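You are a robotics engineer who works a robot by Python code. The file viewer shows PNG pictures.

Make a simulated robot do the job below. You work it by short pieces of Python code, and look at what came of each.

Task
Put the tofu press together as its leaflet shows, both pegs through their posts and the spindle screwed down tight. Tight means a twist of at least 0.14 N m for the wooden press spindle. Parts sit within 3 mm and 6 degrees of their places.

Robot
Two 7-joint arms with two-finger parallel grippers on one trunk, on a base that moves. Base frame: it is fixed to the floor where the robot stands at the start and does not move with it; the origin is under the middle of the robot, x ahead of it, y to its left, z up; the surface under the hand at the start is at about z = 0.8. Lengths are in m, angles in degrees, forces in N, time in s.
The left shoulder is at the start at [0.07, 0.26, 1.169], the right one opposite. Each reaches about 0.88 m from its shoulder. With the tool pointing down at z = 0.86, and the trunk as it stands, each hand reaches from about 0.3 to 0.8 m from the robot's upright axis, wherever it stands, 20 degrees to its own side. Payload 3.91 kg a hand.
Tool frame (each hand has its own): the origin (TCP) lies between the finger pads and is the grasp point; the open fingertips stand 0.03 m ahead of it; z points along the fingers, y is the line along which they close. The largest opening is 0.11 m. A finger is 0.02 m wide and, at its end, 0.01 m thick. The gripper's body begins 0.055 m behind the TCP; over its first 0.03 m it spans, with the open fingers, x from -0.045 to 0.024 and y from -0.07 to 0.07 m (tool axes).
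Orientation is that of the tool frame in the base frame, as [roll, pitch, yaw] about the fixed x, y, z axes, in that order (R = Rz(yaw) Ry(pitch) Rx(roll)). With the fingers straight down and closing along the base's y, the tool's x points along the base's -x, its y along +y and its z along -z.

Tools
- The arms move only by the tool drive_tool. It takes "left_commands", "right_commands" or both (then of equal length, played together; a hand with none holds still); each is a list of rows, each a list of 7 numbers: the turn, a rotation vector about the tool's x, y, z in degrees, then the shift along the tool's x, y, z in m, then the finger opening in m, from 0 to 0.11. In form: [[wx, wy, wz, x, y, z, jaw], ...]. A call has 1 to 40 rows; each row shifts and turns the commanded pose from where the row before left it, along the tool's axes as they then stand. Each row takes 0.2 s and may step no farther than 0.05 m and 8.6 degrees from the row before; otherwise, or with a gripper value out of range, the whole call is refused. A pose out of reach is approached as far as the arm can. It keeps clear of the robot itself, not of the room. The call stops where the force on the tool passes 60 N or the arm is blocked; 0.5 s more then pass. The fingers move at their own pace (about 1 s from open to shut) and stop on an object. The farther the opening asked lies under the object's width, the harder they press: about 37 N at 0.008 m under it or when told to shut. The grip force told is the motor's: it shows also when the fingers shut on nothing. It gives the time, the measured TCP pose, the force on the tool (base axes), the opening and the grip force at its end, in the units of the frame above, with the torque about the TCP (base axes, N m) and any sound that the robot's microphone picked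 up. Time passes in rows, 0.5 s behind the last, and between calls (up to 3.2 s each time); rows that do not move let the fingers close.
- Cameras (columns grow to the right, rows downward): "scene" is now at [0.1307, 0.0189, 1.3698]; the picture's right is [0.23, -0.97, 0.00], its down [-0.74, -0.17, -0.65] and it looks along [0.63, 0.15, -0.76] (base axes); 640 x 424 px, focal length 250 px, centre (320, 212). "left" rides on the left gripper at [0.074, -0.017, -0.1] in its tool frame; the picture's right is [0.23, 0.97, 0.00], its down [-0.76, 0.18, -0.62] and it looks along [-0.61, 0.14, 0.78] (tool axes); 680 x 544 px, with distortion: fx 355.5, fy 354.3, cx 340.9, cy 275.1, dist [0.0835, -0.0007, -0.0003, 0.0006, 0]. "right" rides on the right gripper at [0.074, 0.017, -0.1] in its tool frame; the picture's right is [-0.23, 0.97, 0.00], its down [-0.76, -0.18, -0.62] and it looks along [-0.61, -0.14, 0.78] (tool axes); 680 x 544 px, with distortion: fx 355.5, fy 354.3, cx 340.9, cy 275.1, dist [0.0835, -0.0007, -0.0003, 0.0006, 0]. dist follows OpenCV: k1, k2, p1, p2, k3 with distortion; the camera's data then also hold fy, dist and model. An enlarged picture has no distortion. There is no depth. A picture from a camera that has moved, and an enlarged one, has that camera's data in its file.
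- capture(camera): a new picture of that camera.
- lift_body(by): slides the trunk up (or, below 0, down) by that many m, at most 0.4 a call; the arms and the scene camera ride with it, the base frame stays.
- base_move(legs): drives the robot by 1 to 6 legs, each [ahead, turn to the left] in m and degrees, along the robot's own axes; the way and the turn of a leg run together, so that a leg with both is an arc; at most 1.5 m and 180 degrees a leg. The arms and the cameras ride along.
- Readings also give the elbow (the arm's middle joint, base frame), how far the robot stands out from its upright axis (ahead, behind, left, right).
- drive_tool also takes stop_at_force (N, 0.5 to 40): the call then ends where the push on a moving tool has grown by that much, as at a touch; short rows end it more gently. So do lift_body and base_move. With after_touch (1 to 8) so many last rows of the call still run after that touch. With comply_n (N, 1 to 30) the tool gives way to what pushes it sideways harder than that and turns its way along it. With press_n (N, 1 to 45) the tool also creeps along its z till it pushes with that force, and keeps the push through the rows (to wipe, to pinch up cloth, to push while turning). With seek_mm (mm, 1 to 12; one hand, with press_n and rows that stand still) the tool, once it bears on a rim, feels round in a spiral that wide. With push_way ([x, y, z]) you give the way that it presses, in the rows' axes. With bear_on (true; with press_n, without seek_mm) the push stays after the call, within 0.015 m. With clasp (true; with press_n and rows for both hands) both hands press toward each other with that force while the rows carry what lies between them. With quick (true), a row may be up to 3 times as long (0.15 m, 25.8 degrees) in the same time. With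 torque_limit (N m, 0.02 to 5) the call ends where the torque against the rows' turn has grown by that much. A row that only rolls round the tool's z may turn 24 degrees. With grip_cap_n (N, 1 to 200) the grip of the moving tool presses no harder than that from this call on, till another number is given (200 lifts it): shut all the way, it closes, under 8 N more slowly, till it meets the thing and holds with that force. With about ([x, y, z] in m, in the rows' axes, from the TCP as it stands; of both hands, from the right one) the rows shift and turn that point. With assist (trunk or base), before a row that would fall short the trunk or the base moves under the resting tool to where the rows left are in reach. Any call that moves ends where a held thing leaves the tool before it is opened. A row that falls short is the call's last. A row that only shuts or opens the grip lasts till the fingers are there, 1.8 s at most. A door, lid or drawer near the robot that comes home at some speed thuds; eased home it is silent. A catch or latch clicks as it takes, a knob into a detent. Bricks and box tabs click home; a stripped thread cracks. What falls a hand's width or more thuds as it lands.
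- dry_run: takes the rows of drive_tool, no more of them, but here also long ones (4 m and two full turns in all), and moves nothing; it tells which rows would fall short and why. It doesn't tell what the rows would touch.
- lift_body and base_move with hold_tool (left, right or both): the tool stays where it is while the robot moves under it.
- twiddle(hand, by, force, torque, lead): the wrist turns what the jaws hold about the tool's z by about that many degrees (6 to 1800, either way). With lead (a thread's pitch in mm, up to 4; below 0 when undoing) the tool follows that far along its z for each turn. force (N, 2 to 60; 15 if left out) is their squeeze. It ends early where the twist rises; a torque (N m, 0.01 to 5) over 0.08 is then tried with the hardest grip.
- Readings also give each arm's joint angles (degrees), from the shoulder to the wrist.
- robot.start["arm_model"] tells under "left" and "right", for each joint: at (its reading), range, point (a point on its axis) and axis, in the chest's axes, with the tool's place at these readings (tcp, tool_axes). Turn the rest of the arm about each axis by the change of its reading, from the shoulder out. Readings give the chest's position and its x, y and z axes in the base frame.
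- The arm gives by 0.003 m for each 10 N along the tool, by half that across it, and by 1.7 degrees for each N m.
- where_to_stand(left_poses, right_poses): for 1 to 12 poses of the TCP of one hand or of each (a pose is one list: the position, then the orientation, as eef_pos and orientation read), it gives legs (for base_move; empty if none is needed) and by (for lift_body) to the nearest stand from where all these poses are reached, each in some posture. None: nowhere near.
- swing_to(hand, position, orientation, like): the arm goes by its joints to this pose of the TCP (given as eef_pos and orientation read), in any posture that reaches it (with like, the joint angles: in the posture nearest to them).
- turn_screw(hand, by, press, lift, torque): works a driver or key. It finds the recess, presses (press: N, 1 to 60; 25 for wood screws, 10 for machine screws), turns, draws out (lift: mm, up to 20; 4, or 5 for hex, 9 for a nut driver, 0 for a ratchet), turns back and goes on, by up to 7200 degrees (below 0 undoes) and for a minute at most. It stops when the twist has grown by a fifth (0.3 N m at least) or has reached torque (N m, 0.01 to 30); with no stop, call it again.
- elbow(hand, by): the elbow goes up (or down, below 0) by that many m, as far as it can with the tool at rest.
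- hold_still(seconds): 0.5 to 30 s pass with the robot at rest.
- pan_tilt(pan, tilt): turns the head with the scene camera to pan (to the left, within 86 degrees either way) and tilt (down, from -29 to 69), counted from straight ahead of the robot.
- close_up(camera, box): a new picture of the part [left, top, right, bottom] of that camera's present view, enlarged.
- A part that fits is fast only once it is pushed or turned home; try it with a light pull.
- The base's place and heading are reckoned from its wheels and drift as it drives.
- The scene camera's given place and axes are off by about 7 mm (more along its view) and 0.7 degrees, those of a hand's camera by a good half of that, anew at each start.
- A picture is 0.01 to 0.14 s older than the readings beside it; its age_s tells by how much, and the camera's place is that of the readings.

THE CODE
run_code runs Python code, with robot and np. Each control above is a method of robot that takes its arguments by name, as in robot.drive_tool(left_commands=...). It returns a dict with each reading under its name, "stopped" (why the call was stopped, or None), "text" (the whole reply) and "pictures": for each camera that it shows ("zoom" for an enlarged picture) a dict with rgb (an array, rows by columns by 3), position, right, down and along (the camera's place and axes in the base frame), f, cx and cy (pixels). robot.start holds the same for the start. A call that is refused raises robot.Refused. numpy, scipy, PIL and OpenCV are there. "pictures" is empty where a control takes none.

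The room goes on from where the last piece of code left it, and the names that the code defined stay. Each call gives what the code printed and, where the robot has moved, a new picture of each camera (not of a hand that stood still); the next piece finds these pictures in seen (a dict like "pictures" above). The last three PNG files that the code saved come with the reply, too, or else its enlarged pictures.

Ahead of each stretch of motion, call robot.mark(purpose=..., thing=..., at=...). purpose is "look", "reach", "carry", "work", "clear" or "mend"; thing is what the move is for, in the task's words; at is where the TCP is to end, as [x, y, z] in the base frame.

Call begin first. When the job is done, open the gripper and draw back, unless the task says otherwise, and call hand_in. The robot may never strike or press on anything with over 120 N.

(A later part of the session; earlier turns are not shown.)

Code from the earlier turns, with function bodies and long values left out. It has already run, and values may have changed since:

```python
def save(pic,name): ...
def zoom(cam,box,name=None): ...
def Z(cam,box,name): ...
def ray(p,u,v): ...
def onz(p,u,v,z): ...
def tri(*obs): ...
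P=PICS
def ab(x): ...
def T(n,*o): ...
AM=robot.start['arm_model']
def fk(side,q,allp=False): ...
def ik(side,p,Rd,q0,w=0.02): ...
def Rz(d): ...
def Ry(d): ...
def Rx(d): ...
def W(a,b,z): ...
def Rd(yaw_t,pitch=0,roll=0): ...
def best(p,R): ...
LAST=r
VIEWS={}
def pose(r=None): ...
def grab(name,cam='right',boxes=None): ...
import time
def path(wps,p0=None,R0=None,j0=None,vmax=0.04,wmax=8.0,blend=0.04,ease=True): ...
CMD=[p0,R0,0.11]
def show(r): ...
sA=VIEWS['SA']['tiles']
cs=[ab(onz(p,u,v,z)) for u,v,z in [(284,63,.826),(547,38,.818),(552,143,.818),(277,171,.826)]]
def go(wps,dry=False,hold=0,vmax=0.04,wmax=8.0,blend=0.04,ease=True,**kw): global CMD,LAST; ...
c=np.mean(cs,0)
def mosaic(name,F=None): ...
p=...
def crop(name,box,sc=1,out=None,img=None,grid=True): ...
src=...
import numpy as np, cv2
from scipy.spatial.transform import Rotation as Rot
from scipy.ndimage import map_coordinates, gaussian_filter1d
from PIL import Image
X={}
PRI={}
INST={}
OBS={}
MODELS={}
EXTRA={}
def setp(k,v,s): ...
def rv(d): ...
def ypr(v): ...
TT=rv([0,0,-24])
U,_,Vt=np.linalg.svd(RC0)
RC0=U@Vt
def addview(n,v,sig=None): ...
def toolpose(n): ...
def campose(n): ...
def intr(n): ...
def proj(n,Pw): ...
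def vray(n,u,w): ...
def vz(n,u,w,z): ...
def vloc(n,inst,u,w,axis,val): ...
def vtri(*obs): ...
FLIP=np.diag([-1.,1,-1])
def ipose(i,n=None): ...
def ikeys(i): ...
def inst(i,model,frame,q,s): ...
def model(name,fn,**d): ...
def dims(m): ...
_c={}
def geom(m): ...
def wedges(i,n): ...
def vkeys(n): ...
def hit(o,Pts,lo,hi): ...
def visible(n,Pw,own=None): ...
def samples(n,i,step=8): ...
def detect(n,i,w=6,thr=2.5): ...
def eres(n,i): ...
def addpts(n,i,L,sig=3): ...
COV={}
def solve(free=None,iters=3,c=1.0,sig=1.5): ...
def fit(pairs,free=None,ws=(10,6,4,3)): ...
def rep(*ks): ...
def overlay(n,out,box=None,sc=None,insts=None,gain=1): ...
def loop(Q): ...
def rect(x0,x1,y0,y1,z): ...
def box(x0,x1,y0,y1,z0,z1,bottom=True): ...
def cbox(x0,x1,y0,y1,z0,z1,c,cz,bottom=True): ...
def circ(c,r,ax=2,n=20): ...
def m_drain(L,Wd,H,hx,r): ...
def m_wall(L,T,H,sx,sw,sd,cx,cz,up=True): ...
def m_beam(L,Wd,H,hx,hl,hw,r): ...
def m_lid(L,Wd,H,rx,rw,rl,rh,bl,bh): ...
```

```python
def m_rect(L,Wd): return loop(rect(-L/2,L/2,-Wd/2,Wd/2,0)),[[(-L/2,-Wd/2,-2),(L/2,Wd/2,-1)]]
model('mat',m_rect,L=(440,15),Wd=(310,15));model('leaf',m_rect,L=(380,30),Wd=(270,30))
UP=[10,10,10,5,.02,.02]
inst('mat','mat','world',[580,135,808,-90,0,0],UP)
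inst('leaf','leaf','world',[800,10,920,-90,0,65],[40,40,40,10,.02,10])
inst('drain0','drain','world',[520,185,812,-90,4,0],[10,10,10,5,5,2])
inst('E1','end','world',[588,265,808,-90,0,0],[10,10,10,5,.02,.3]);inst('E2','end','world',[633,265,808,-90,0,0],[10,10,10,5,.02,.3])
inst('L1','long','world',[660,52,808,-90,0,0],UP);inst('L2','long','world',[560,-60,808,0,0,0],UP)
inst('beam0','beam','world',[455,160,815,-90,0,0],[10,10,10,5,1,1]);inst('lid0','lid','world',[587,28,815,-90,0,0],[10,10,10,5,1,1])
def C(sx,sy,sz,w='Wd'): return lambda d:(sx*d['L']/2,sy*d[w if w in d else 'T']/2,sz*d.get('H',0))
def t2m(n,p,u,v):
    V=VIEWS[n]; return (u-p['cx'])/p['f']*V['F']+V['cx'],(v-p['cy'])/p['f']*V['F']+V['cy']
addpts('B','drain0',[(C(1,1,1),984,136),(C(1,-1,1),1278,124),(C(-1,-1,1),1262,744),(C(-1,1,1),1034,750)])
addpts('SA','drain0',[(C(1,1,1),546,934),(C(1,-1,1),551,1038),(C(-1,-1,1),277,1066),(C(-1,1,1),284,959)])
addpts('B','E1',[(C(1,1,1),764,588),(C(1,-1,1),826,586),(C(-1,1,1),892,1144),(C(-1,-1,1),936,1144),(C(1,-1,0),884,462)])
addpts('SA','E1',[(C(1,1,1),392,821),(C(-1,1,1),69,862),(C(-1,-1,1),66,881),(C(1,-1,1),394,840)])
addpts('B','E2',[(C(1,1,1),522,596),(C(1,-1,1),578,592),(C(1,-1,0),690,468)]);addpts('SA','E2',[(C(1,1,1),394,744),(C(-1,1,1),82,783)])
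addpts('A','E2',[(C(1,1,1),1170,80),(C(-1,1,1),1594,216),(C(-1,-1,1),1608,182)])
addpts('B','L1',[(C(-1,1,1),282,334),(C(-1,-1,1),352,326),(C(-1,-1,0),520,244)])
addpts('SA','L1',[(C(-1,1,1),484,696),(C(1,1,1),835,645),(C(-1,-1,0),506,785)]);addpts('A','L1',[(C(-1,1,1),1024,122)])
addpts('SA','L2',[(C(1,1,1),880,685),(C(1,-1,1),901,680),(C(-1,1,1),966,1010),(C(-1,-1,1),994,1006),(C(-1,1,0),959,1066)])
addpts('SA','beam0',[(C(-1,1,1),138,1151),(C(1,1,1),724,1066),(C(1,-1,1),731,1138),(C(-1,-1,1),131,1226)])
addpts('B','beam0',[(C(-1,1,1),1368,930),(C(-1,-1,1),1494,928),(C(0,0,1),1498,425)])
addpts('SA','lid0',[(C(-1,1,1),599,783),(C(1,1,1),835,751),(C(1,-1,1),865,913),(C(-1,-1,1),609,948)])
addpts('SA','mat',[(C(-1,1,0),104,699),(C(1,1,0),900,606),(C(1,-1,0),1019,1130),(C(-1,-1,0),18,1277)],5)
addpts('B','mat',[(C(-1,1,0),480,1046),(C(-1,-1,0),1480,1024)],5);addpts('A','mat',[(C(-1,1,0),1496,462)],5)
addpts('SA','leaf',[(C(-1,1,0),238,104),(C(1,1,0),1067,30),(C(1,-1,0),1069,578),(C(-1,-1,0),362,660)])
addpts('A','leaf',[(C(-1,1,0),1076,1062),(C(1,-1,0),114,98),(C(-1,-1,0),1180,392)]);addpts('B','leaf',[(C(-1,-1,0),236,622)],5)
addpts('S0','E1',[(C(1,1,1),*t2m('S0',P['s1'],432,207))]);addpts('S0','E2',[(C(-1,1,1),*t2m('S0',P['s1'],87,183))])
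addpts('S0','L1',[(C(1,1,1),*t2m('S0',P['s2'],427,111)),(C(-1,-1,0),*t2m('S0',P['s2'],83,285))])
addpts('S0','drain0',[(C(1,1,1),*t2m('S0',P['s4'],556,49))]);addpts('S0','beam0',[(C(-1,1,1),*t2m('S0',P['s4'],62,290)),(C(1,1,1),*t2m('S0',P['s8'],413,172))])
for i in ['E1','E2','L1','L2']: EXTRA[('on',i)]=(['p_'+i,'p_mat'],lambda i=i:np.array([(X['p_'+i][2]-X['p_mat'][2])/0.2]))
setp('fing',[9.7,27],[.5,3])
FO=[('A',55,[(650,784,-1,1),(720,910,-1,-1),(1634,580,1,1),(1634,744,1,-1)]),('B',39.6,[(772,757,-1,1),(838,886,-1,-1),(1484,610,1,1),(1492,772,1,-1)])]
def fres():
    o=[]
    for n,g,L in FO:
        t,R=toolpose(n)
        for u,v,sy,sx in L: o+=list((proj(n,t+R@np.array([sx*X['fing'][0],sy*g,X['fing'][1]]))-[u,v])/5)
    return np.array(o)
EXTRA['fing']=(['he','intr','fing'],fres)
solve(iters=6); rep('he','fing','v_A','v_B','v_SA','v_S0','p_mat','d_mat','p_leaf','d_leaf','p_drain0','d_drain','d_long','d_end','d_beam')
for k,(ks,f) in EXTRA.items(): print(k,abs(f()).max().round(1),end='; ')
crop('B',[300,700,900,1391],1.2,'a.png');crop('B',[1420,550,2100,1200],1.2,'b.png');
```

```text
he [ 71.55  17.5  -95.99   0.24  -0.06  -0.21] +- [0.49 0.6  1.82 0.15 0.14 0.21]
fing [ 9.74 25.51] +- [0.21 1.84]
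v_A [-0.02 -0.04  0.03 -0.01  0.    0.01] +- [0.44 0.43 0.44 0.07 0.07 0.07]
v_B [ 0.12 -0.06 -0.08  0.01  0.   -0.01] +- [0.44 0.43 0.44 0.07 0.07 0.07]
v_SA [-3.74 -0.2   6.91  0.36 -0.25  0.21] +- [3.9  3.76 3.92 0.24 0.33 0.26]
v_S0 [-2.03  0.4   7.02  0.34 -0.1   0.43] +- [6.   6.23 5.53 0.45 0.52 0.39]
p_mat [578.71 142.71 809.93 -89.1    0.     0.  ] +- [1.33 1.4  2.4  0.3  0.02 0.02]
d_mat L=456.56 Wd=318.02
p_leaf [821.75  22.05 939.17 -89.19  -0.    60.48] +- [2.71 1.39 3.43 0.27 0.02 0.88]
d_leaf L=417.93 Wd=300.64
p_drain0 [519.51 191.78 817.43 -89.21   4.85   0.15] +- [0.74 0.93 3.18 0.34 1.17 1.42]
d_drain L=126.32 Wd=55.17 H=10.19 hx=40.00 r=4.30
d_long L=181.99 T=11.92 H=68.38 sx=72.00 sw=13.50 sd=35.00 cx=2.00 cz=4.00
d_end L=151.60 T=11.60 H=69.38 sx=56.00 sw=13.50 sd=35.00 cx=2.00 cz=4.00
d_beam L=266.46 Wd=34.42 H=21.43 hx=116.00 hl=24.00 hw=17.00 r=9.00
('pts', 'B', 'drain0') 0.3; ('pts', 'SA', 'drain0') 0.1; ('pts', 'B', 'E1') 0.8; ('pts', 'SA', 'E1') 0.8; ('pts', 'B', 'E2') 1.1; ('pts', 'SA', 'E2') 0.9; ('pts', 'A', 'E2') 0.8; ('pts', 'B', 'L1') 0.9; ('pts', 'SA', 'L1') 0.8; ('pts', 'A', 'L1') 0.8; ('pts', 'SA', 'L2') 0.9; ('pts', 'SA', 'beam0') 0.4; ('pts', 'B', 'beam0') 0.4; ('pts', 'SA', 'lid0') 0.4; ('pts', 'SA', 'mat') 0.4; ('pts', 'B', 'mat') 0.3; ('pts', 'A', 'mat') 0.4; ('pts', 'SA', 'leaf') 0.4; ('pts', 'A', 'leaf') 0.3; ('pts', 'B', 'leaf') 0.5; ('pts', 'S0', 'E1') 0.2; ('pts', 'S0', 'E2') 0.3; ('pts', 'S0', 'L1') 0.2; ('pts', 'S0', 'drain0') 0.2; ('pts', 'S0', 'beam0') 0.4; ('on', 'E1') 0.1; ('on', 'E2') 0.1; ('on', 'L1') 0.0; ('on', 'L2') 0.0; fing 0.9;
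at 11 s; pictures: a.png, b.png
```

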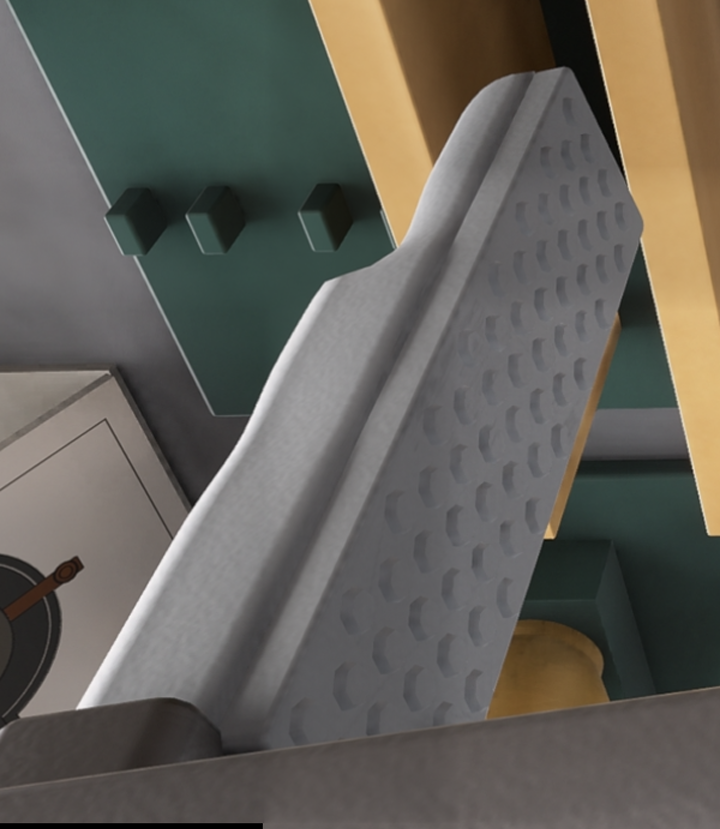

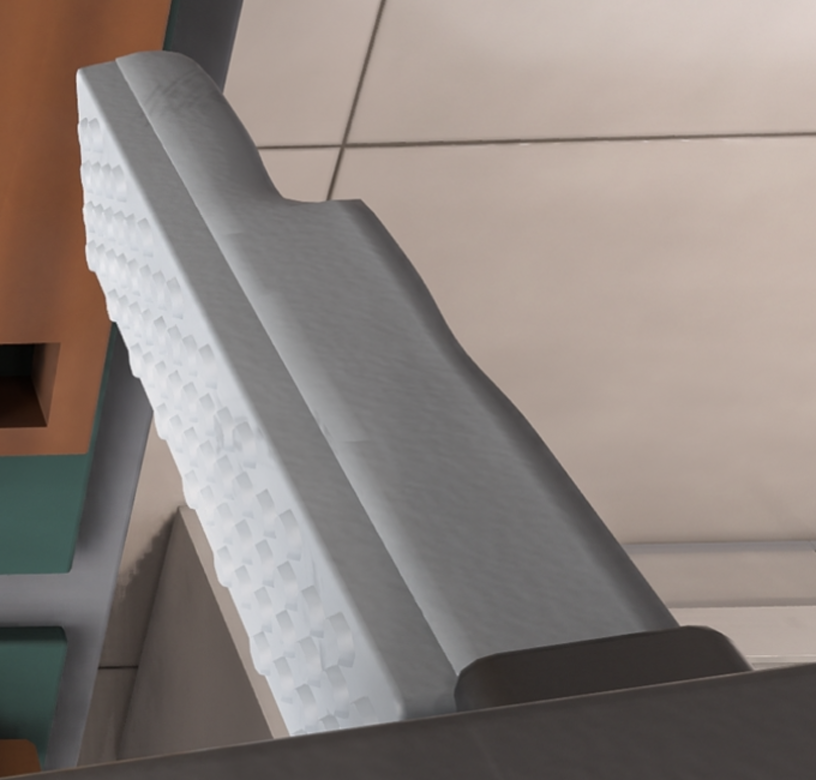

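```python
setp('fing',[9.7,27,0.7],[.5,2,0.6])
def fres():
    o=[]
    for n,g,L in FO:
        t,R=toolpose(n)
        for u,v,sy,sx in L: o+=list((proj(n,t+R@np.array([sx*X['fing'][0],sy*(g+X['fing'][2]),X['fing'][1]]))-[u,v])/(10 if (sy,sx)==(1,-1) else 4))
    return np.array(o)
EXTRA['fing']=(['he','intr','fing'],fres)
ALL=['drain0','E1','E2','L1','L2','beam0','lid0','leaf','mat']
for n in ['A','B','SA','S0']: VIEWS[n]['inst']=list(ALL)
pairs=[(n,i) for n in ['A','B','SA','S0'] for i in ALL]
t=time.time()
fit(pairs,ws=(8,6))
for k in [k for k in EXTRA if k[0]=='pts']: del EXTRA[k]
fit(pairs,ws=(5,4,3));print(time.time()-t)
rep('he','intr','sintr','fing','v_A','v_B','v_SA','v_S0','p_mat','d_mat','p_drain0','p_E1','p_E2','p_L1','p_L2','p_beam0','p_lid0','d_drain','d_long','d_end','d_beam','d_lid')
overlay('B','a.png',[200,0,1700,1200]);overlay('SA','b.png',[0,580,1115,1300])
```

```text
A/E1:32,0.53 A/E2:115,0.24 A/L1:83,0.26 A/leaf:66,0.10 A/mat:39,0.94 B/drain0:162,0.24 B/E1:192,0.25 B/E2:116,0.28 B/L1:163,0.54 B/beam0:116,0.24 B/leaf:9,0.08 B/mat:34,0.26 SA/drain0:151,0.16 SA/E1:131,0.08 SA/E2:94,0.12 SA/L1:136,0.16 SA/L2:144,0.22 SA/beam0:152,0.26 SA/lid0:308,0.38 SA/leaf:96,0.17 SA/mat:90,0.66 S0/drain0:152,0.19 S0/E1:160,0.16 S0/E2:92,0.08 S0/L1:165,0.20 S0/L2:156,0.22 S0/beam0:163,0.31 S0/lid0:336,0.45 S0/leaf:23,0.18 S0/mat:67,0.75
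A/E1:32,0.55 A/E2:114,0.22 A/L1:81,0.20 A/leaf:66,0.14 A/mat:38,0.88 B/drain0:162,0.23 B/E1:187,0.25 B/E2:117,0.25 B/L1:163,0.38 B/beam0:98,0.21 B/leaf:9,0.20 B/mat:33,0.30 SA/drain0:151,0.02 SA/E1:131,0.01 SA/E2:93,0.02 SA/L1:136,0.21 SA/L2:142,0.23 SA/beam0:121,0.25 SA/lid0:301,0.30 SA/leaf:94,0.03 SA/mat:90,0.48 S0/drain0:152,0.03 S0/E1:158,0.03 S0/E2:94,0.03 S0/L1:165,0.25 S0/L2:155,0.23 S0/beam0:131,0.24 S0/lid0:337,0.30 S0/leaf:22,0.04 S0/mat:64,0.58
2.1525230407714844
he [ 72.7   18.13 -96.52   0.33  -0.12  -0.13] +- [0.56 0.36 1.55 0.07 0.07 0.17]
intr [0.0001 0.0004 0.0001] +- [0. 0. 0.]
sintr [-0.0002 -0.0001  0.    ] +- [0. 0. 0.]
fing [ 9.75 26.98  0.85] +- [0.22 1.52 0.35]
v_A [-0.08 -0.08  0.1  -0.02 -0.02  0.01] +- [0.41 0.41 0.43 0.06 0.06 0.05]
v_B [ 0.19  0.01 -0.18 -0.01  0.01 -0.01] +- [0.4  0.41 0.42 0.06 0.06 0.05]
v_SA [-3.87 -1.94  8.19  0.49 -0.17  0.06] +- [1.5  1.59 2.12 0.07 0.1  0.18]
v_S0 [-3.63 -2.49  7.46  0.5  -0.17  0.45] +- [1.64 1.74 1.93 0.06 0.09 0.18]
p_mat [578.47 141.58 810.49 -89.28  -0.    -0.  ] +- [0.5  0.55 1.77 0.18 0.02 0.02]
d_mat L=458.97 Wd=317.96
p_drain0 [519.9  191.3  815.75 -89.31   4.92  -0.23] +- [0.48 0.61 1.76 0.19 0.15 0.29]
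p_E1 [582.24 267.17 810.52 -89.35   0.    -0.08] +- [0.59 0.62 1.77 0.18 0.02 0.09]
p_E2 [627.25 267.7  810.57 -89.32  -0.    -0.09] +- [0.63 0.61 1.78 0.18 0.02 0.09]
p_L1 [655.4   55.66 810.51 -87.94  -0.    -0.  ] +- [0.59 0.56 1.78 0.19 0.02 0.02]
p_L2 [546.69 -65.88 810.48   3.21   0.     0.  ] +- [0.86 0.7  1.78 0.19 0.02 0.02]
p_beam0 [444.85 179.62 808.86 -89.18  -0.04   0.03] +- [0.55 0.75 3.28 0.18 0.09 0.33]
p_lid0 [580.48  31.9  821.63 -89.41  -0.25  -0.34] +- [0.7  0.57 1.84 0.19 0.19 0.37]
d_drain L=127.07 Wd=56.07 H=11.66 hx=40.02 r=4.55
d_long L=182.18 T=11.75 H=69.87 sx=71.18 sw=12.84 sd=35.35 cx=2.09 cz=4.23
d_end L=152.01 T=11.73 H=69.82 sx=56.12 sw=13.00 sd=35.02 cx=1.60 cz=3.71
d_beam L=267.60 Wd=35.12 H=21.45 hx=114.16 hl=22.89 hw=14.88 r=8.46
d_lid L=127.71 Wd=96.21 H=11.74 rx=44.97 rw=13.27 rl=124.17 rh=9.55 bl=38.31 bh=18.42
a.png B box [200, 0, 1700, 1200] scale 0.750
b.png SA box [0, 580, 1115, 1300] scale 1.076
at 11 s; pictures: a.png, b.png
```

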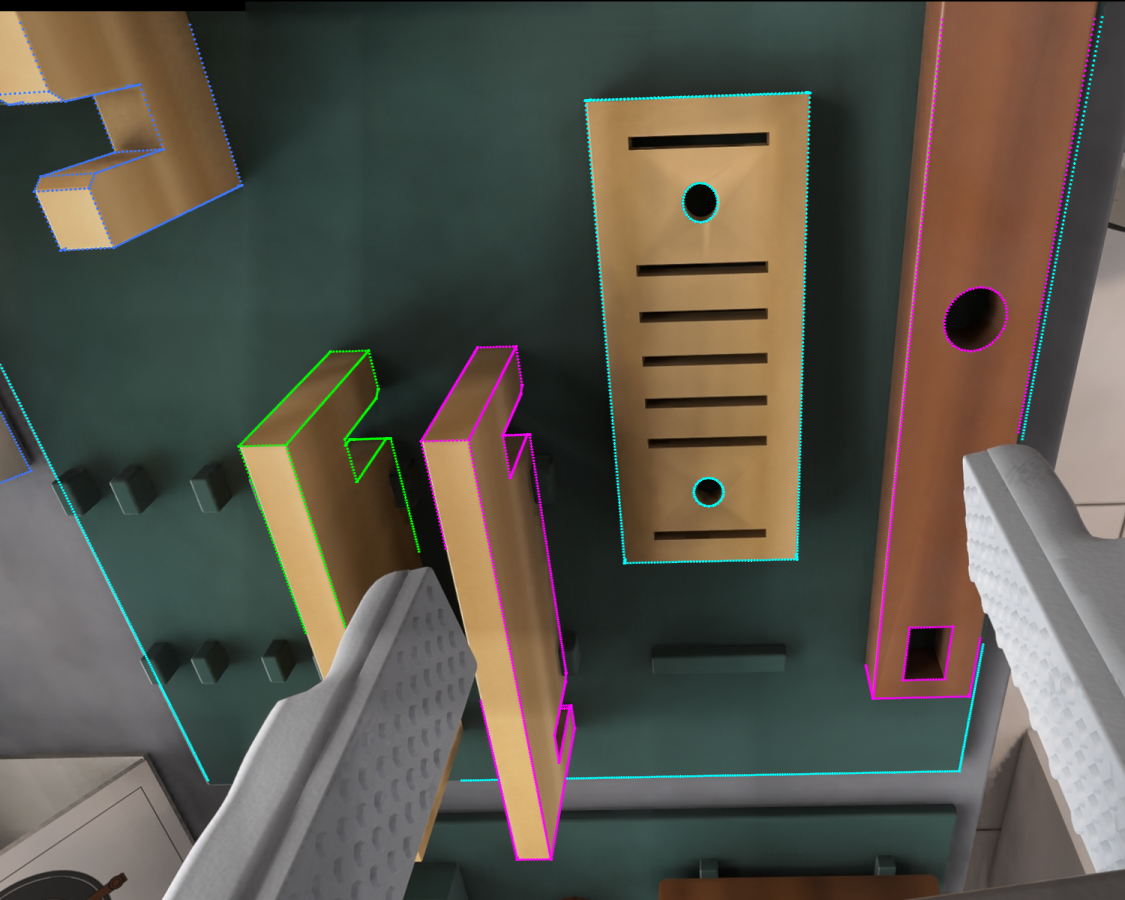

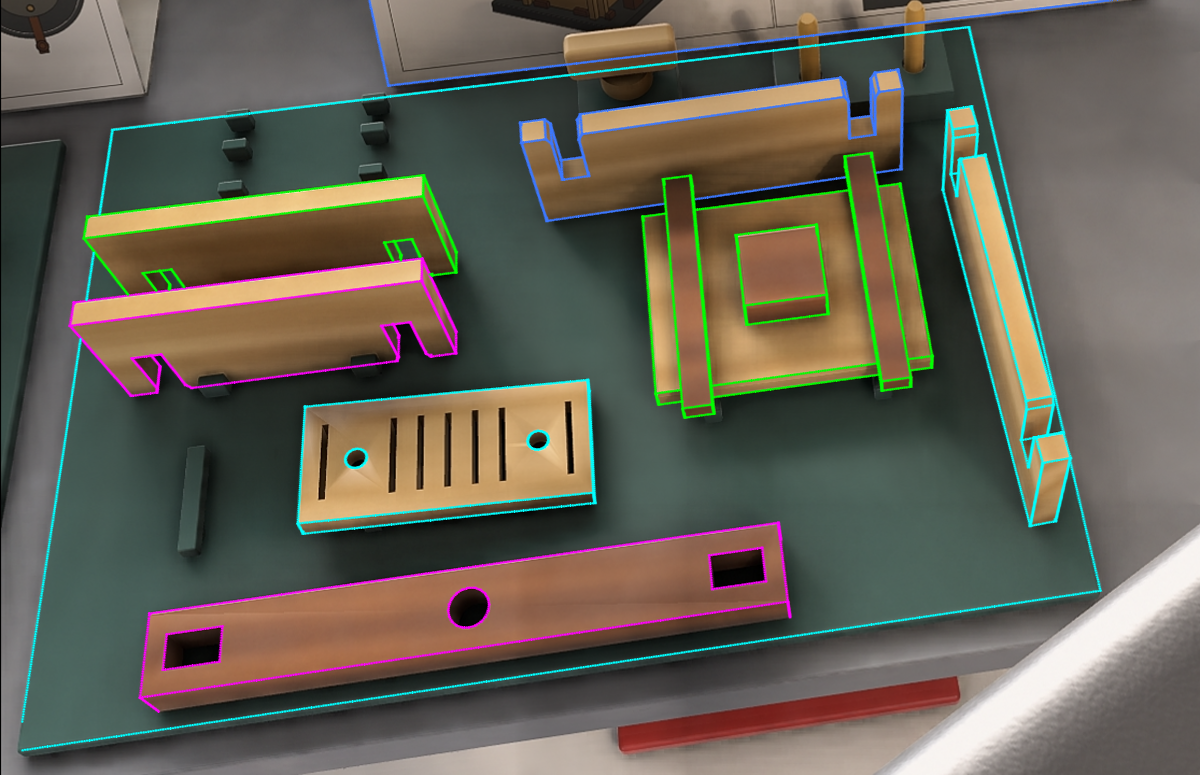

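```python
def m_base(px,pl,pw,ph,tl,tw,th,tc,tcz,hz,hr,pinx,pinh,pinr,cx,cl,i0,i1,o0,o1,e0,e1,ey,el,ch,cc,ccz):
    E=[];B=[]
    def add(t): E.extend(t[0]);B.extend(t[1])
    for s in(1,-1):
        add(box(s*px-pl/2,s*px+pl/2,-pw/2,pw/2,0,ph));add(cbox(s*px-tl/2,s*px+tl/2,-tw/2,tw/2,ph,th,tc,tcz))
        E.extend(circ((s*pinx,0,pinh),pinr,n=10))
        for u in(1,-1):
            E.extend(circ((s*px,u*tw/2,hz),hr,1))
            add(cbox(s*cx-cl/2,s*cx+cl/2,u*i0,u*i1,0,ch,cc,ccz));add(cbox(s*cx-cl/2,s*cx+cl/2,u*o0,u*o1,0,ch,cc,ccz))
            add(cbox(s*e0,s*e1,u*ey-el/2,u*ey+el/2,0,ch,cc,ccz))
    return E,B
model('base',m_base,px=(114.1,.15),pl=(24,2),pw=(30,3),ph=(100,4),tl=(22,1),tw=(14,1),th=(145,4),tc=(2,.5),tcz=(4,1.5),hz=(129,3),hr=(5.3,1),pinx=(40,.1),pinh=(10,2),pinr=(2.5,.5),cx=(42,2),cl=(28,2),i0=(29,2),i1=(49.5,1),o0=(62.5,1),o1=(72.5,2),e0=(91.5,1),e1=(101.5,2),ey=(56,.3),el=(20,2),ch=(9,2),cc=(1.5,.5),ccz=(2.5,1))
inst('base','base','world',[562,-460,825,-90,0,0],[15,15,10,5,.02,.02])
d2=lambda f:f
pts={'pinL':lambda d:(-40,0,d['pinh']),'pinR':lambda d:(40,0,d['pinh']),'hL':lambda d:(-d['px'],-d['tw']/2,d['hz']),'hR':lambda d:(d['px'],-d['tw']/2,d['hz']),
'f1':lambda d:(-d['px']-d['pl']/2,-d['pw']/2,0),'f2':lambda d:(-d['px']+d['pl']/2,-d['pw']/2,0),'f3':lambda d:(d['px']-d['pl']/2,-d['pw']/2,0),'s1':lambda d:(-d['px']+d['pl']/2,-d['pw']/2,d['ph']),'s2':lambda d:(d['px']-d['pl']/2,d['pw']/2,d['ph']),
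't1':lambda d:(-d['px']-d['tl']/2+d['tc'],d['tw']/2-d['tc'],d['th']),'t2':lambda d:(-d['px']+d['tl']/2-d['tc'],d['tw']/2-d['tc'],d['th'])}
addpts('S0','base',[(pts[k],*t2m('S0',P[n],u,v)) for k,n,u,v in [('pinL','s5',270,286),('pinR','s5',423,267),('hL','s5',196,129),('hR','s6',540,102),('f1','s5',112,346),('f2','s5',156,341),('f3','s5',550,289),('s1','s5',209,184),('s2','s6',460,119),('t1','s5',173,81),('t2','s5',218,77)]])
addpts('R0','base',[(pts[k],*t2m('R0',P[n],u,v)) for k,n,u,v in [('pinL','r3',430,254),('pinR','r3',251,374),('hL','r1',452,401),('hR','r2',197,438),('f1','r1',407,169),('f2','r1',340,215),('f3','r2',279,219),('s1','r1',377,352),('s2','r2',282,417),('t1','r1',540,451),('t2','r1',451,505)]])
FB=['v_R0','p_base','d_base']
solve(FB,5);rep(*FB)
VIEWS['R0']['inst']=['base'];VIEWS['S0']['inst'].append('base')
bp=[('R0','base'),('S0','base')]
fit(bp,FB,ws=(8,6,4))
for k in [k for k in EXTRA if k[0]=='pts']: del EXTRA[k]
fit(bp,FB,ws=(4,3,2.5));rep(*FB)
overlay('R0','a.png');overlay('S0','b.png',insts=['base'])
```

```text
v_R0 [ 3.21  2.    0.1   0.03 -0.    0.24] +- [1.42 1.28 0.93 0.09 0.1  0.35]
p_base [ 570.47 -457.55  828.65  -91.45   -0.      0.  ] +- [1.47 1.29 1.8  0.33 0.02 0.02]
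d_base px=114.10 pl=22.10 pw=31.03 ph=102.00 tl=23.11 tw=13.97 th=144.90 tc=1.56 tcz=4.00 hz=127.96 hr=5.30 pinx=40.00 pinh=10.34 pinr=2.50 cx=42.00 cl=28.00 i0=29.00 i1=49.50 o0=62.50 o1=72.50 e0=91.50 e1=101.50 ey=56.00 el=20.00 ch=9.00 cc=1.50 ccz=2.50
R0/base:1022,0.15 S0/base:675,0.22
R0/base:1015,0.23 S0/base:678,0.24
v_R0 [ 3.49  0.85 -0.24  0.18 -0.03  0.31] +- [0.52 0.44 0.36 0.04 0.03 0.04]
p_base [ 571.35 -458.37  827.    -91.46    0.01    0.01] +- [0.59 0.56 0.74 0.04 0.02 0.02]
d_base px=114.08 pl=22.08 pw=31.95 ph=103.18 tl=22.08 tw=14.19 th=145.24 tc=1.59 tcz=2.95 hz=128.69 hr=5.23 pinx=40.00 pinh=11.09 pinr=2.51 cx=42.00 cl=28.12 i0=28.98 i1=49.71 o0=62.37 o1=72.05 e0=91.78 e1=101.90 ey=56.02 el=20.06 ch=12.04 cc=1.17 ccz=2.45
a.png R0 box [168, 22, 989, 867] scale 1.065
b.png S0 box [1521, 22, 2216, 479] scale 1.727
at 11 s; pictures: a.png, b.png
```

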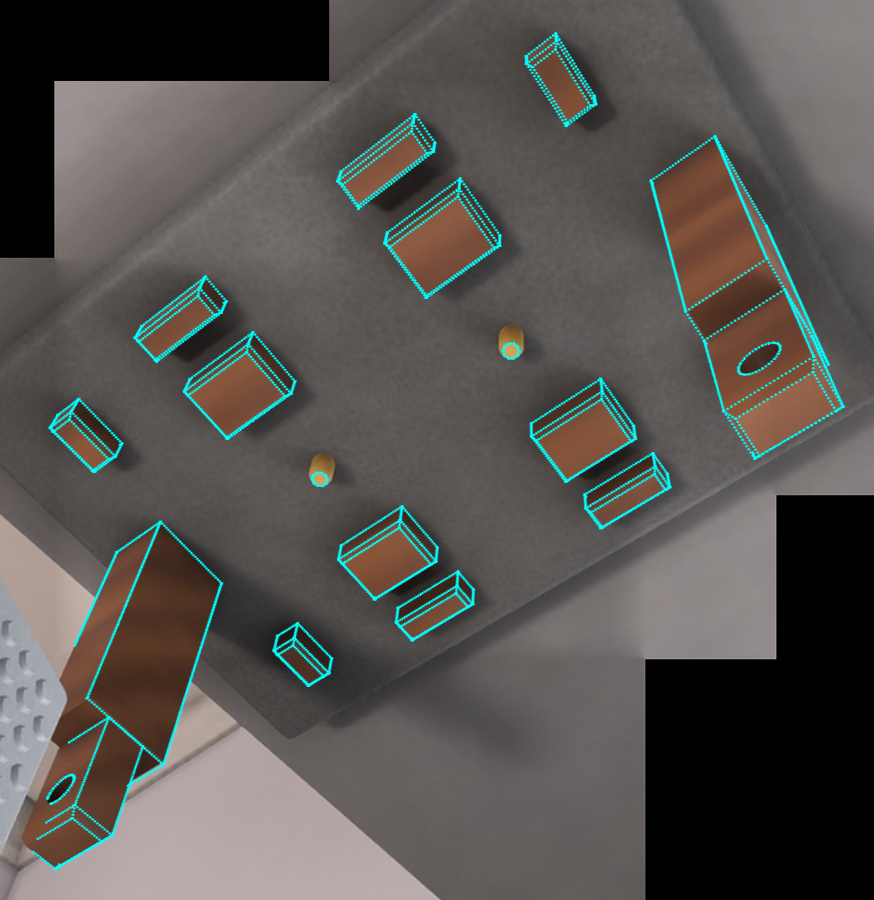

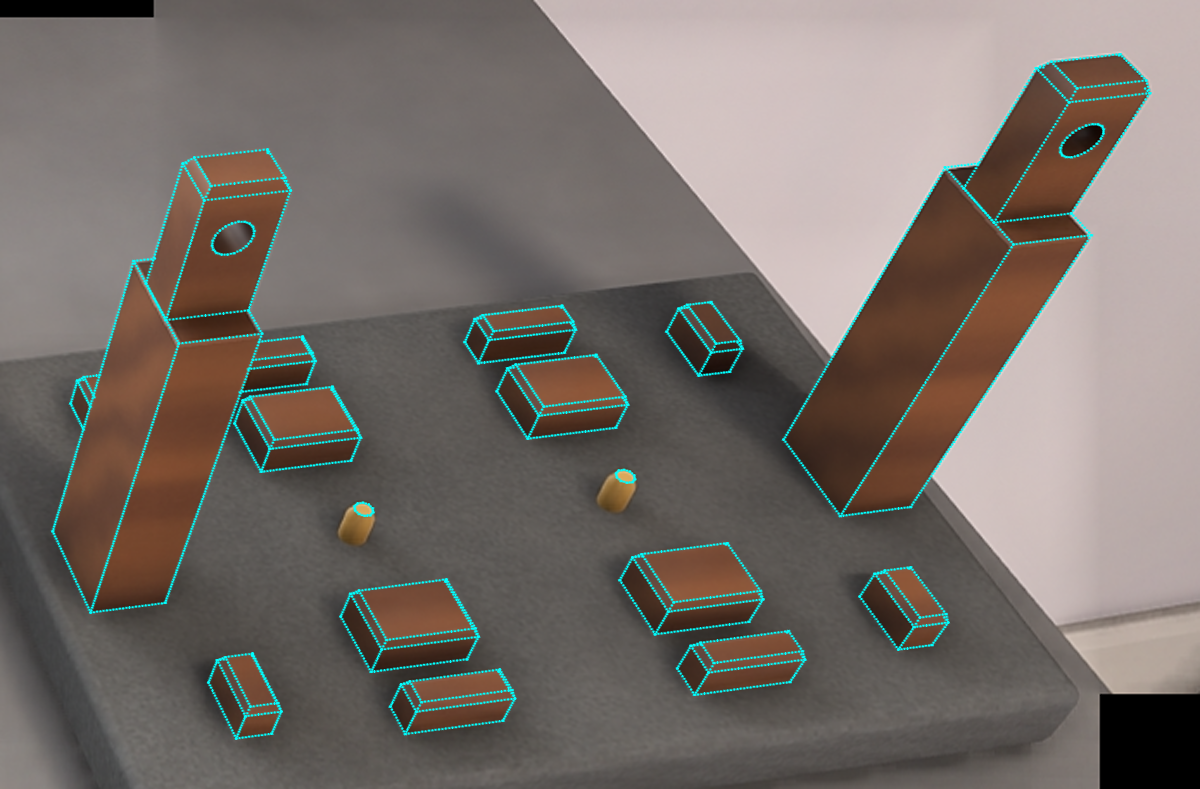

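```python
for u,v in [(175,52),(275,190),(360,200),(450,345),(520,420),(680,625),(750,668),(470,660)]:
    print((vloc('B','tool',1420+u/1.2,550+v/1.2,0,9.7)-[0,39.6,0]).round(1),end=' ')
print()
def TP(p,Rup,j=None): return (Rz(24)@np.array(p,float)/1000,Rz(24)@Rup@FLIP,None if j is None else j/1000)
def rel(i,loc,Rloc,j=None):
    t,R=ipose(i); return TP(t+R@np.array(loc,float),R@Rloc,j)
def cmd(): return TT@CMD[0]*1000,TT@CMD[1]@FLIP
def jaw(j,n=1,**kw):
    global LAST
    LAST=robot.drive_tool(right_commands=[[0,0,0,0,0,0,j/1000]]*n,**kw);CMD[2]=j/1000;show(LAST);return LAST
def look(n,insts,boxes=None):
    grab(n,boxes=boxes);mosaic(n);addview(n,VIEWS[n]);VIEWS[n]['inst']=list(insts);VIEWS[n]['cmd']=cmd()
w=[rel('drain0',[0,0,110],Rz(180),66),rel('drain0',[0,0,30.5],Rz(180),66)]
go(w,dry=True)
```

```text
[ 9.7  9.4 27.4] [ 9.7 10.2  2.3] [ 9.7 15.1 -1.1] [  9.7  14.3 -19.2] [  9.7  15.1 -27.2] [  9.7  15.6 -44. ] [  9.7  17.2 -47.2] [  9.7   5.6 -44.3] 
5 every row is in reach
at 11 s; pictures: scene
```

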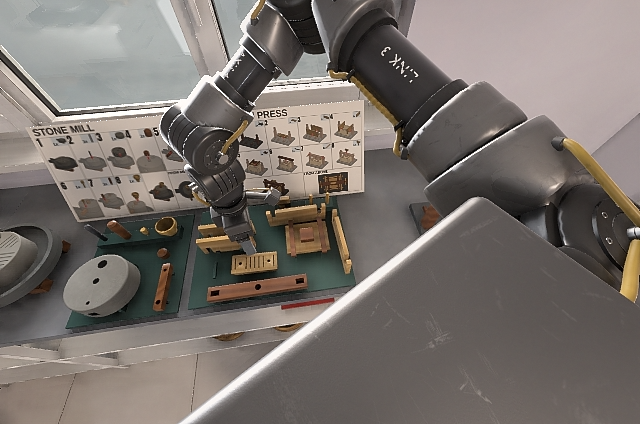

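```python
robot.mark(purpose='reach',thing='drain board',at=w[-1][0].tolist())
go(w,vmax=0.025,hold=1)
look('C',ALL)
cp=[('C',i) for i in ['drain0','E1','E2','beam0']]
fit(cp,['v_C'],ws=(14,8,5));rep('v_C')
overlay('C','a.png',[300,0,2000,1300])
```

```text
stop None | t 12.6 ab [0.521  0.1866 0.8469] ypr [90.8 -4.7  0.1] F(ab) [0.6 0.1 0. ] T [-0.01 -0.04  0.01] open 0.0656 0.1 q [85.0, 6.0, -125.0, 95.0, -50.6, -9.8, 115.0]
   > right joints allow a turn about the tool's z of: [70.0, -290.0]
   err mm [ 0.9 -2.   0.8] deg [-0.22 -0.13  0.1 ]
C/drain0:169,0.41 C/E1:36,0.22 C/E2:140,0.98 C/beam0:61,0.32
v_C [ 0.28  0.42 -0.63 -0.09  0.13  0.07] +- [0.02 0.02 0.03 0.03 0.02 0.01]
a.png C box [300, 0, 2000, 1300] scale 0.692
at 13 s; pictures: scene, right, a.png
```

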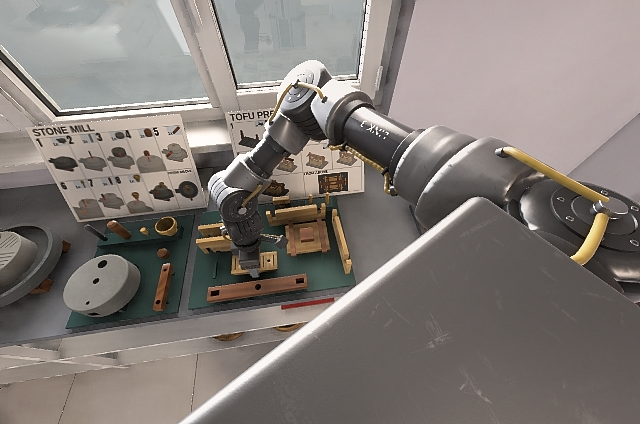

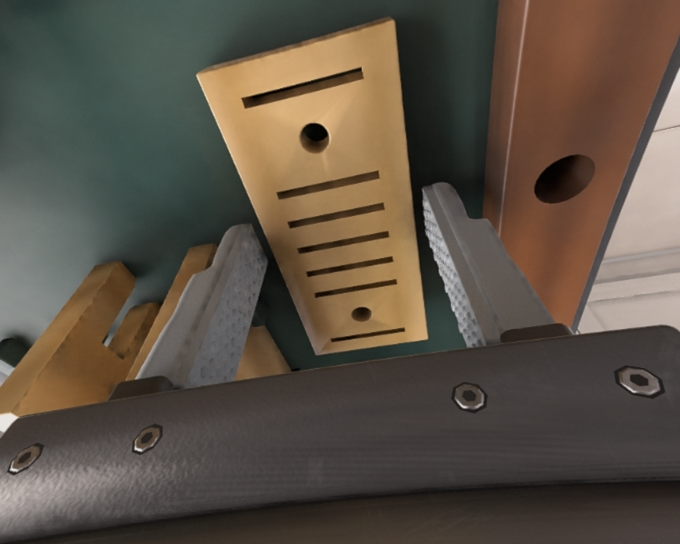

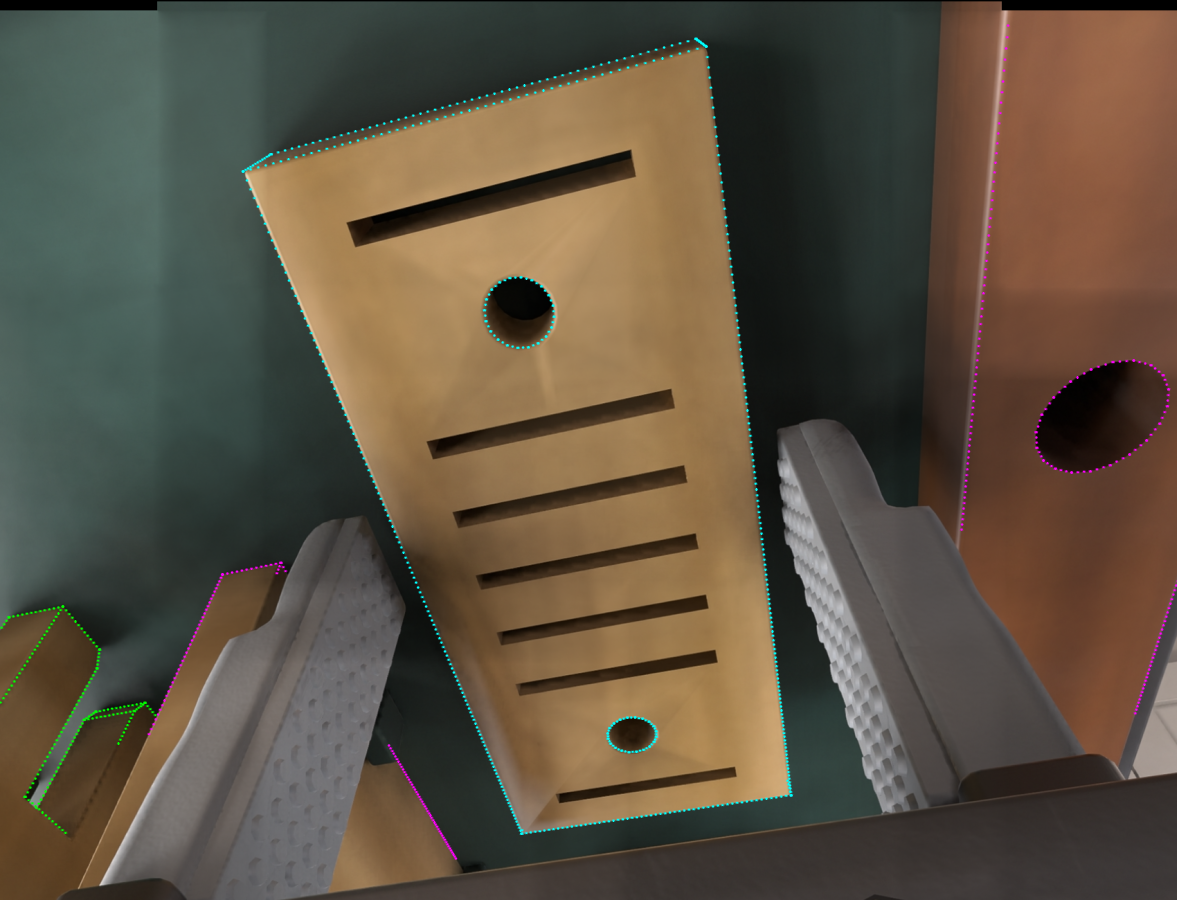

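```python
i=MODELS['beam']['names'].index('H');X['d_beam'][i]=20;PRI['d_beam'][0][i]=20;X['p_beam0'][2]=810.5;X['d_beam'][1]=36
EXTRA[('on','beam0')]=(['p_beam0','p_mat'],lambda:np.array([(X['p_beam0'][2]-X['p_mat'][2])/0.2]))
pairs+=cp+bp
fit(pairs,ws=(4,3))
rep('he','fing','v_A','v_B','v_C','p_base','p_mat','p_drain0','p_beam0','d_beam','d_drain','d_base')
def sync(n=None):
    if n: p,R=toolpose(n);CMD[0]=TT.T@p/1000;CMD[1]=TT.T@R
    else: CMD[0],CMD[1]=pose()
jaw(44)
sync()
def cur(): return cmd()
p,R=cur()
t,Rb=ipose('base')
w=[TP(p+[0,-5,70],R),TP([525,120,1000],Rz(90)),TP([560,-250,1040],Rz(90)),rel('base',[0,0,213],Rz(180)),rel('base',[0,0,110],Rz(180))]
go(w,dry=True)
```

```text
A/E1:33,0.26 A/E2:115,0.22 A/L1:81,0.25 A/leaf:66,0.22 A/mat:38,0.56 B/drain0:162,0.26 B/E1:187,0.26 B/E2:117,0.28 B/L1:159,0.28 B/beam0:115,0.26 B/leaf:9,0.30 B/mat:33,0.24 SA/drain0:151,0.23 SA/E1:130,0.02 SA/E2:94,0.20 SA/L1:136,0.17 SA/L2:145,0.24 SA/beam0:152,0.25 SA/lid0:301,0.30 SA/leaf:94,0.03 SA/mat:90,0.57 S0/drain0:152,0.03 S0/E1:159,0.07 S0/E2:94,0.06 S0/L1:158,0.25 S0/L2:155,0.23 S0/beam0:163,0.21 S0/lid0:337,0.31 S0/leaf:22,0.05 S0/mat:63,0.53 C/drain0:169,0.23 C/E1:37,0.22 C/E2:134,0.27 C/beam0:65,0.23 R0/base:1020,0.18 S0/base:679,0.04
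he [ 72.31  17.64 -96.01   0.21  -0.05  -0.18] +- [0.52 0.31 1.48 0.05 0.06 0.17]
fing [ 9.71 27.12  0.67] +- [0.21 1.49 0.34]
v_A [-0.08 -0.24 -0.03 -0.07 -0.04  0.02] +- [0.39 0.4  0.4  0.05 0.06 0.05]
v_B [ 0.19 -0.03  0.14  0.02 -0.02 -0.04] +- [0.32 0.31 0.28 0.05 0.05 0.04]
v_C [-0.01  0.2  -0.25 -0.01  0.07  0.03] +- [0.31 0.32 0.38 0.06 0.05 0.05]
p_base [ 571.85 -458.01  826.78  -91.41    0.      0.  ] +- [2.11 0.81 1.76 0.18 0.02 0.02]
p_mat [578.19 141.68 810.32 -89.25  -0.    -0.  ] +- [0.4  0.51 1.53 0.17 0.02 0.02]
p_drain0 [519.7  191.31 815.73 -89.29   4.86  -0.21] +- [0.37 0.55 1.54 0.17 0.09 0.16]
p_beam0 [444.83 179.65 810.17 -89.15  -0.06  -0.01] +- [0.4  0.68 1.53 0.17 0.07 0.18]
d_beam L=267.34 Wd=35.41 H=20.15 hx=114.05 hl=22.83 hw=14.88 r=8.48
d_drain L=126.89 Wd=55.93 H=11.73 hx=39.97 r=4.58
d_base px=114.09 pl=22.08 pw=31.96 ph=103.19 tl=22.09 tw=14.12 th=145.32 tc=1.56 tcz=2.85 hz=128.72 hr=5.23 pinx=40.00 pinh=11.05 pinr=2.51 cx=42.02 cl=28.12 i0=28.97 i1=49.72 o0=62.37 o1=72.08 e0=91.80 e1=101.91 ey=56.02 el=20.09 ch=12.03 cc=1.18 ccz=2.44
stop None | t 13.4 ab [0.5212 0.1867 0.8466] ypr [90.8 -4.7  0.1] F(ab) [-0.5  0.8 -0.5] T [0.02 0.   0.02] open 0.0547 37.2 q [85.0, 5.9, -125.0, 95.0, -50.6, -9.8, 115.0]
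   > right joints allow a turn about the tool's z of: [70.0, -290.0]
23 right hand would fall short: row 15, 16, 17, 18, 19, 20 (row 15: joint 3, 5 at its end (1 is at the shoulder); short by 0.018 m and 0.0 degrees; another posture of the arm reaches the last pose; with assist the robot looks for a place from which the rows are in reach)
at 13 s; pictures: scene, right
```

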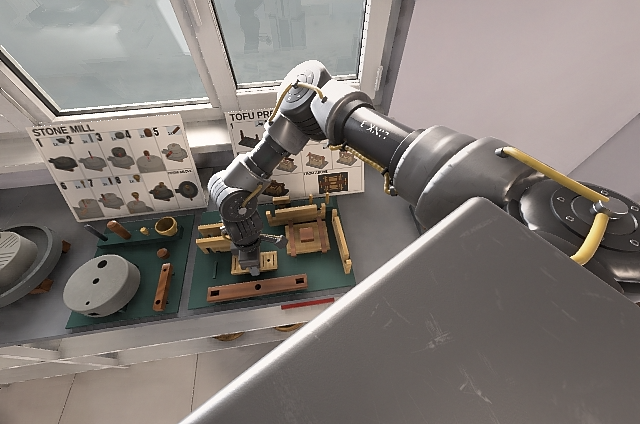

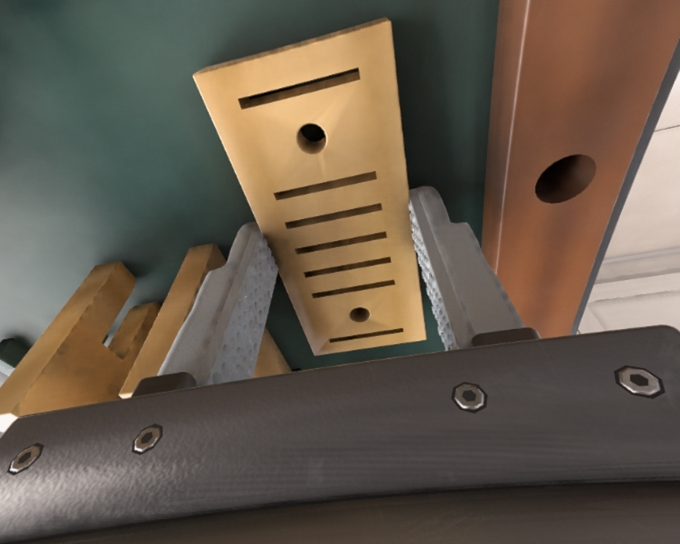

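```python
grab('SC','scene',[[215,200,322,271]]);mosaic('SC');addview('SC',VIEWS['SC']);X['v_SC']=X['v_SA'].copy()
VIEWS['SC']['inst']=['L1','lid0','E1','E2','mat']
fit([('SC','lid0'),('SC','L1'),('SC','E1'),('SC','E2')],['v_SC'],ws=(8,5,3))
for k in [k for k in OBS if k[0]=='SC']: del OBS[k]
t,R=toolpose('C')
im=crop('SC',[0,0,640,424],2).copy()
for pt,c in [((72.3,17.6,-96),(255,0,0)),((103,0,-114),(0,255,0)),((103,0,-90),(0,255,0)),((0,0,0),(255,0,255)),((0,38,27),(255,0,255))]:
    u=proj('SC',t+R@np.array(pt))*2+.5;cv2.circle(im,(int(u[0]),int(u[1])),3,c,-1)
Image.fromarray(im).save('a.png');print(R.T@(campose('SC')[0]-t))
```

```text
SC/lid0:211,0.27 SC/L1:110,0.02 SC/E1:44,0.41 SC/E2:39,0.77
[  92.2776  322.3076 -663.1279]
at 13 s; pictures: a.png
```

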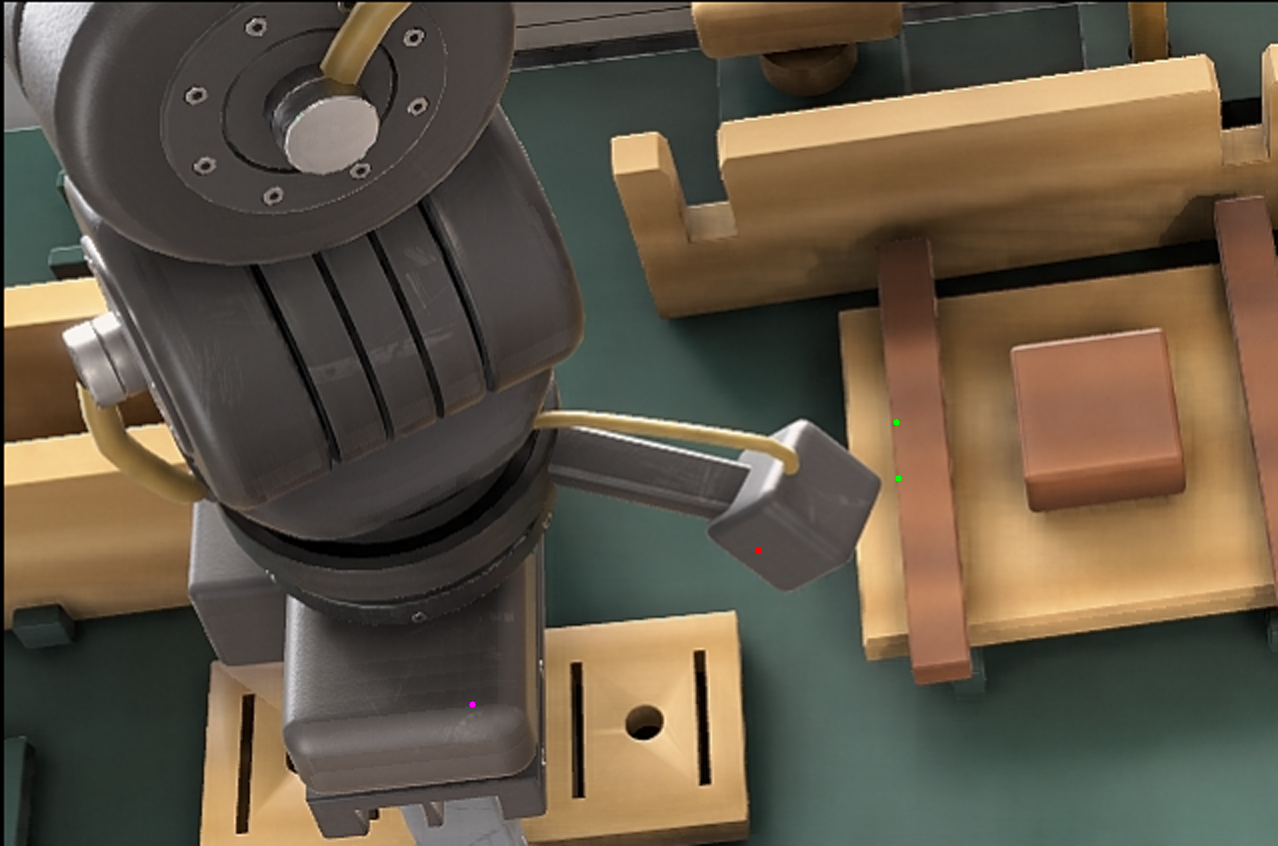

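```python
for nm,w in dict(
 front=[TP(p+[0,-5,70],R),TP([500,120,945],Rz(90)),TP([480,-250,945],Rz(90)),rel('base',[0,-90,118],Rz(180)),rel('base',[0,0,110],Rz(180)),rel('base',[0,0,31],Rz(180))],
 frontup=[TP(p+[0,-5,70],R),TP([500,120,945],Rz(90)),TP([480,-250,945],Rz(90)),rel('base',[0,-90,118],Rz(180)),rel('base',[0,0,110],Rz(180)),rel('base',[0,0,31],Rz(180)),rel('base',[0,0,240],Rz(180))],
 back=[TP(p+[0,-5,70],R),TP([540,120,945],Rz(90)),TP([670,-250,945],Rz(90)),rel('base',[0,90,118],Rz(180)),rel('base',[0,0,110],Rz(180)),rel('base',[0,0,31],Rz(180))],
 over=[TP(p+[0,-5,70],R),TP([540,120,945],Rz(90)),TP([570,-250,1020],Rz(90)),rel('base',[0,0,193],Rz(180)),rel('base',[0,0,110],Rz(180)),rel('base',[0,0,31],Rz(180))]).items():
    print(nm,end=': ');go(w,dry=True)
def chest(): return np.array(LAST['chest position']),np.array(LAST['chest axes']).T
def selfmotion(tp,c=None,Rc=None,n=40):
    if c is None: c,Rc=chest()
    pp=Rc.T@(tp[0]-c);RR=Rc.T@tp[1];rg=np.array(AM['right']['range']);rng=np.random.default_rng(0);out=[]
    for k in range(n):
        q,e,er,mg=ik('right',pp,RR,rng.uniform(rg[:,0],rg[:,1]),w=1e-6)
        if e<5e-4 and er<.2: out.append((q,mg,ab(c+Rc@fk('right',q,True)[2][3])))
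    return sorted(out,key=lambda o:o[0][0])
for tp in [rel('base',[0,0,213],Rz(180)),TP([560,-200,1020],Rz(90))]:
    print()
    for q,mg,el in selfmotion(tp): print(q.round(0),round(mg),el.round(2))
```

```text
front: Traceback (most recent call last):
  File "code22", line 7, in <module>
    print(nm,end=': ');go(w,dry=True)
                       ~~^^^^^^^^^^^^
  File "code12", line 10, in go
    t=robot.dry_run(right_commands=rows)['text']; print(len(rows),t); return t
      ~~~~~~~~~~~~~^^^^^^^^^^^^^^^^^^^^^
Refused: the rows must be a list of 1 to 40 entries
at 13 s; pictures: none, as the robot has not moved
```

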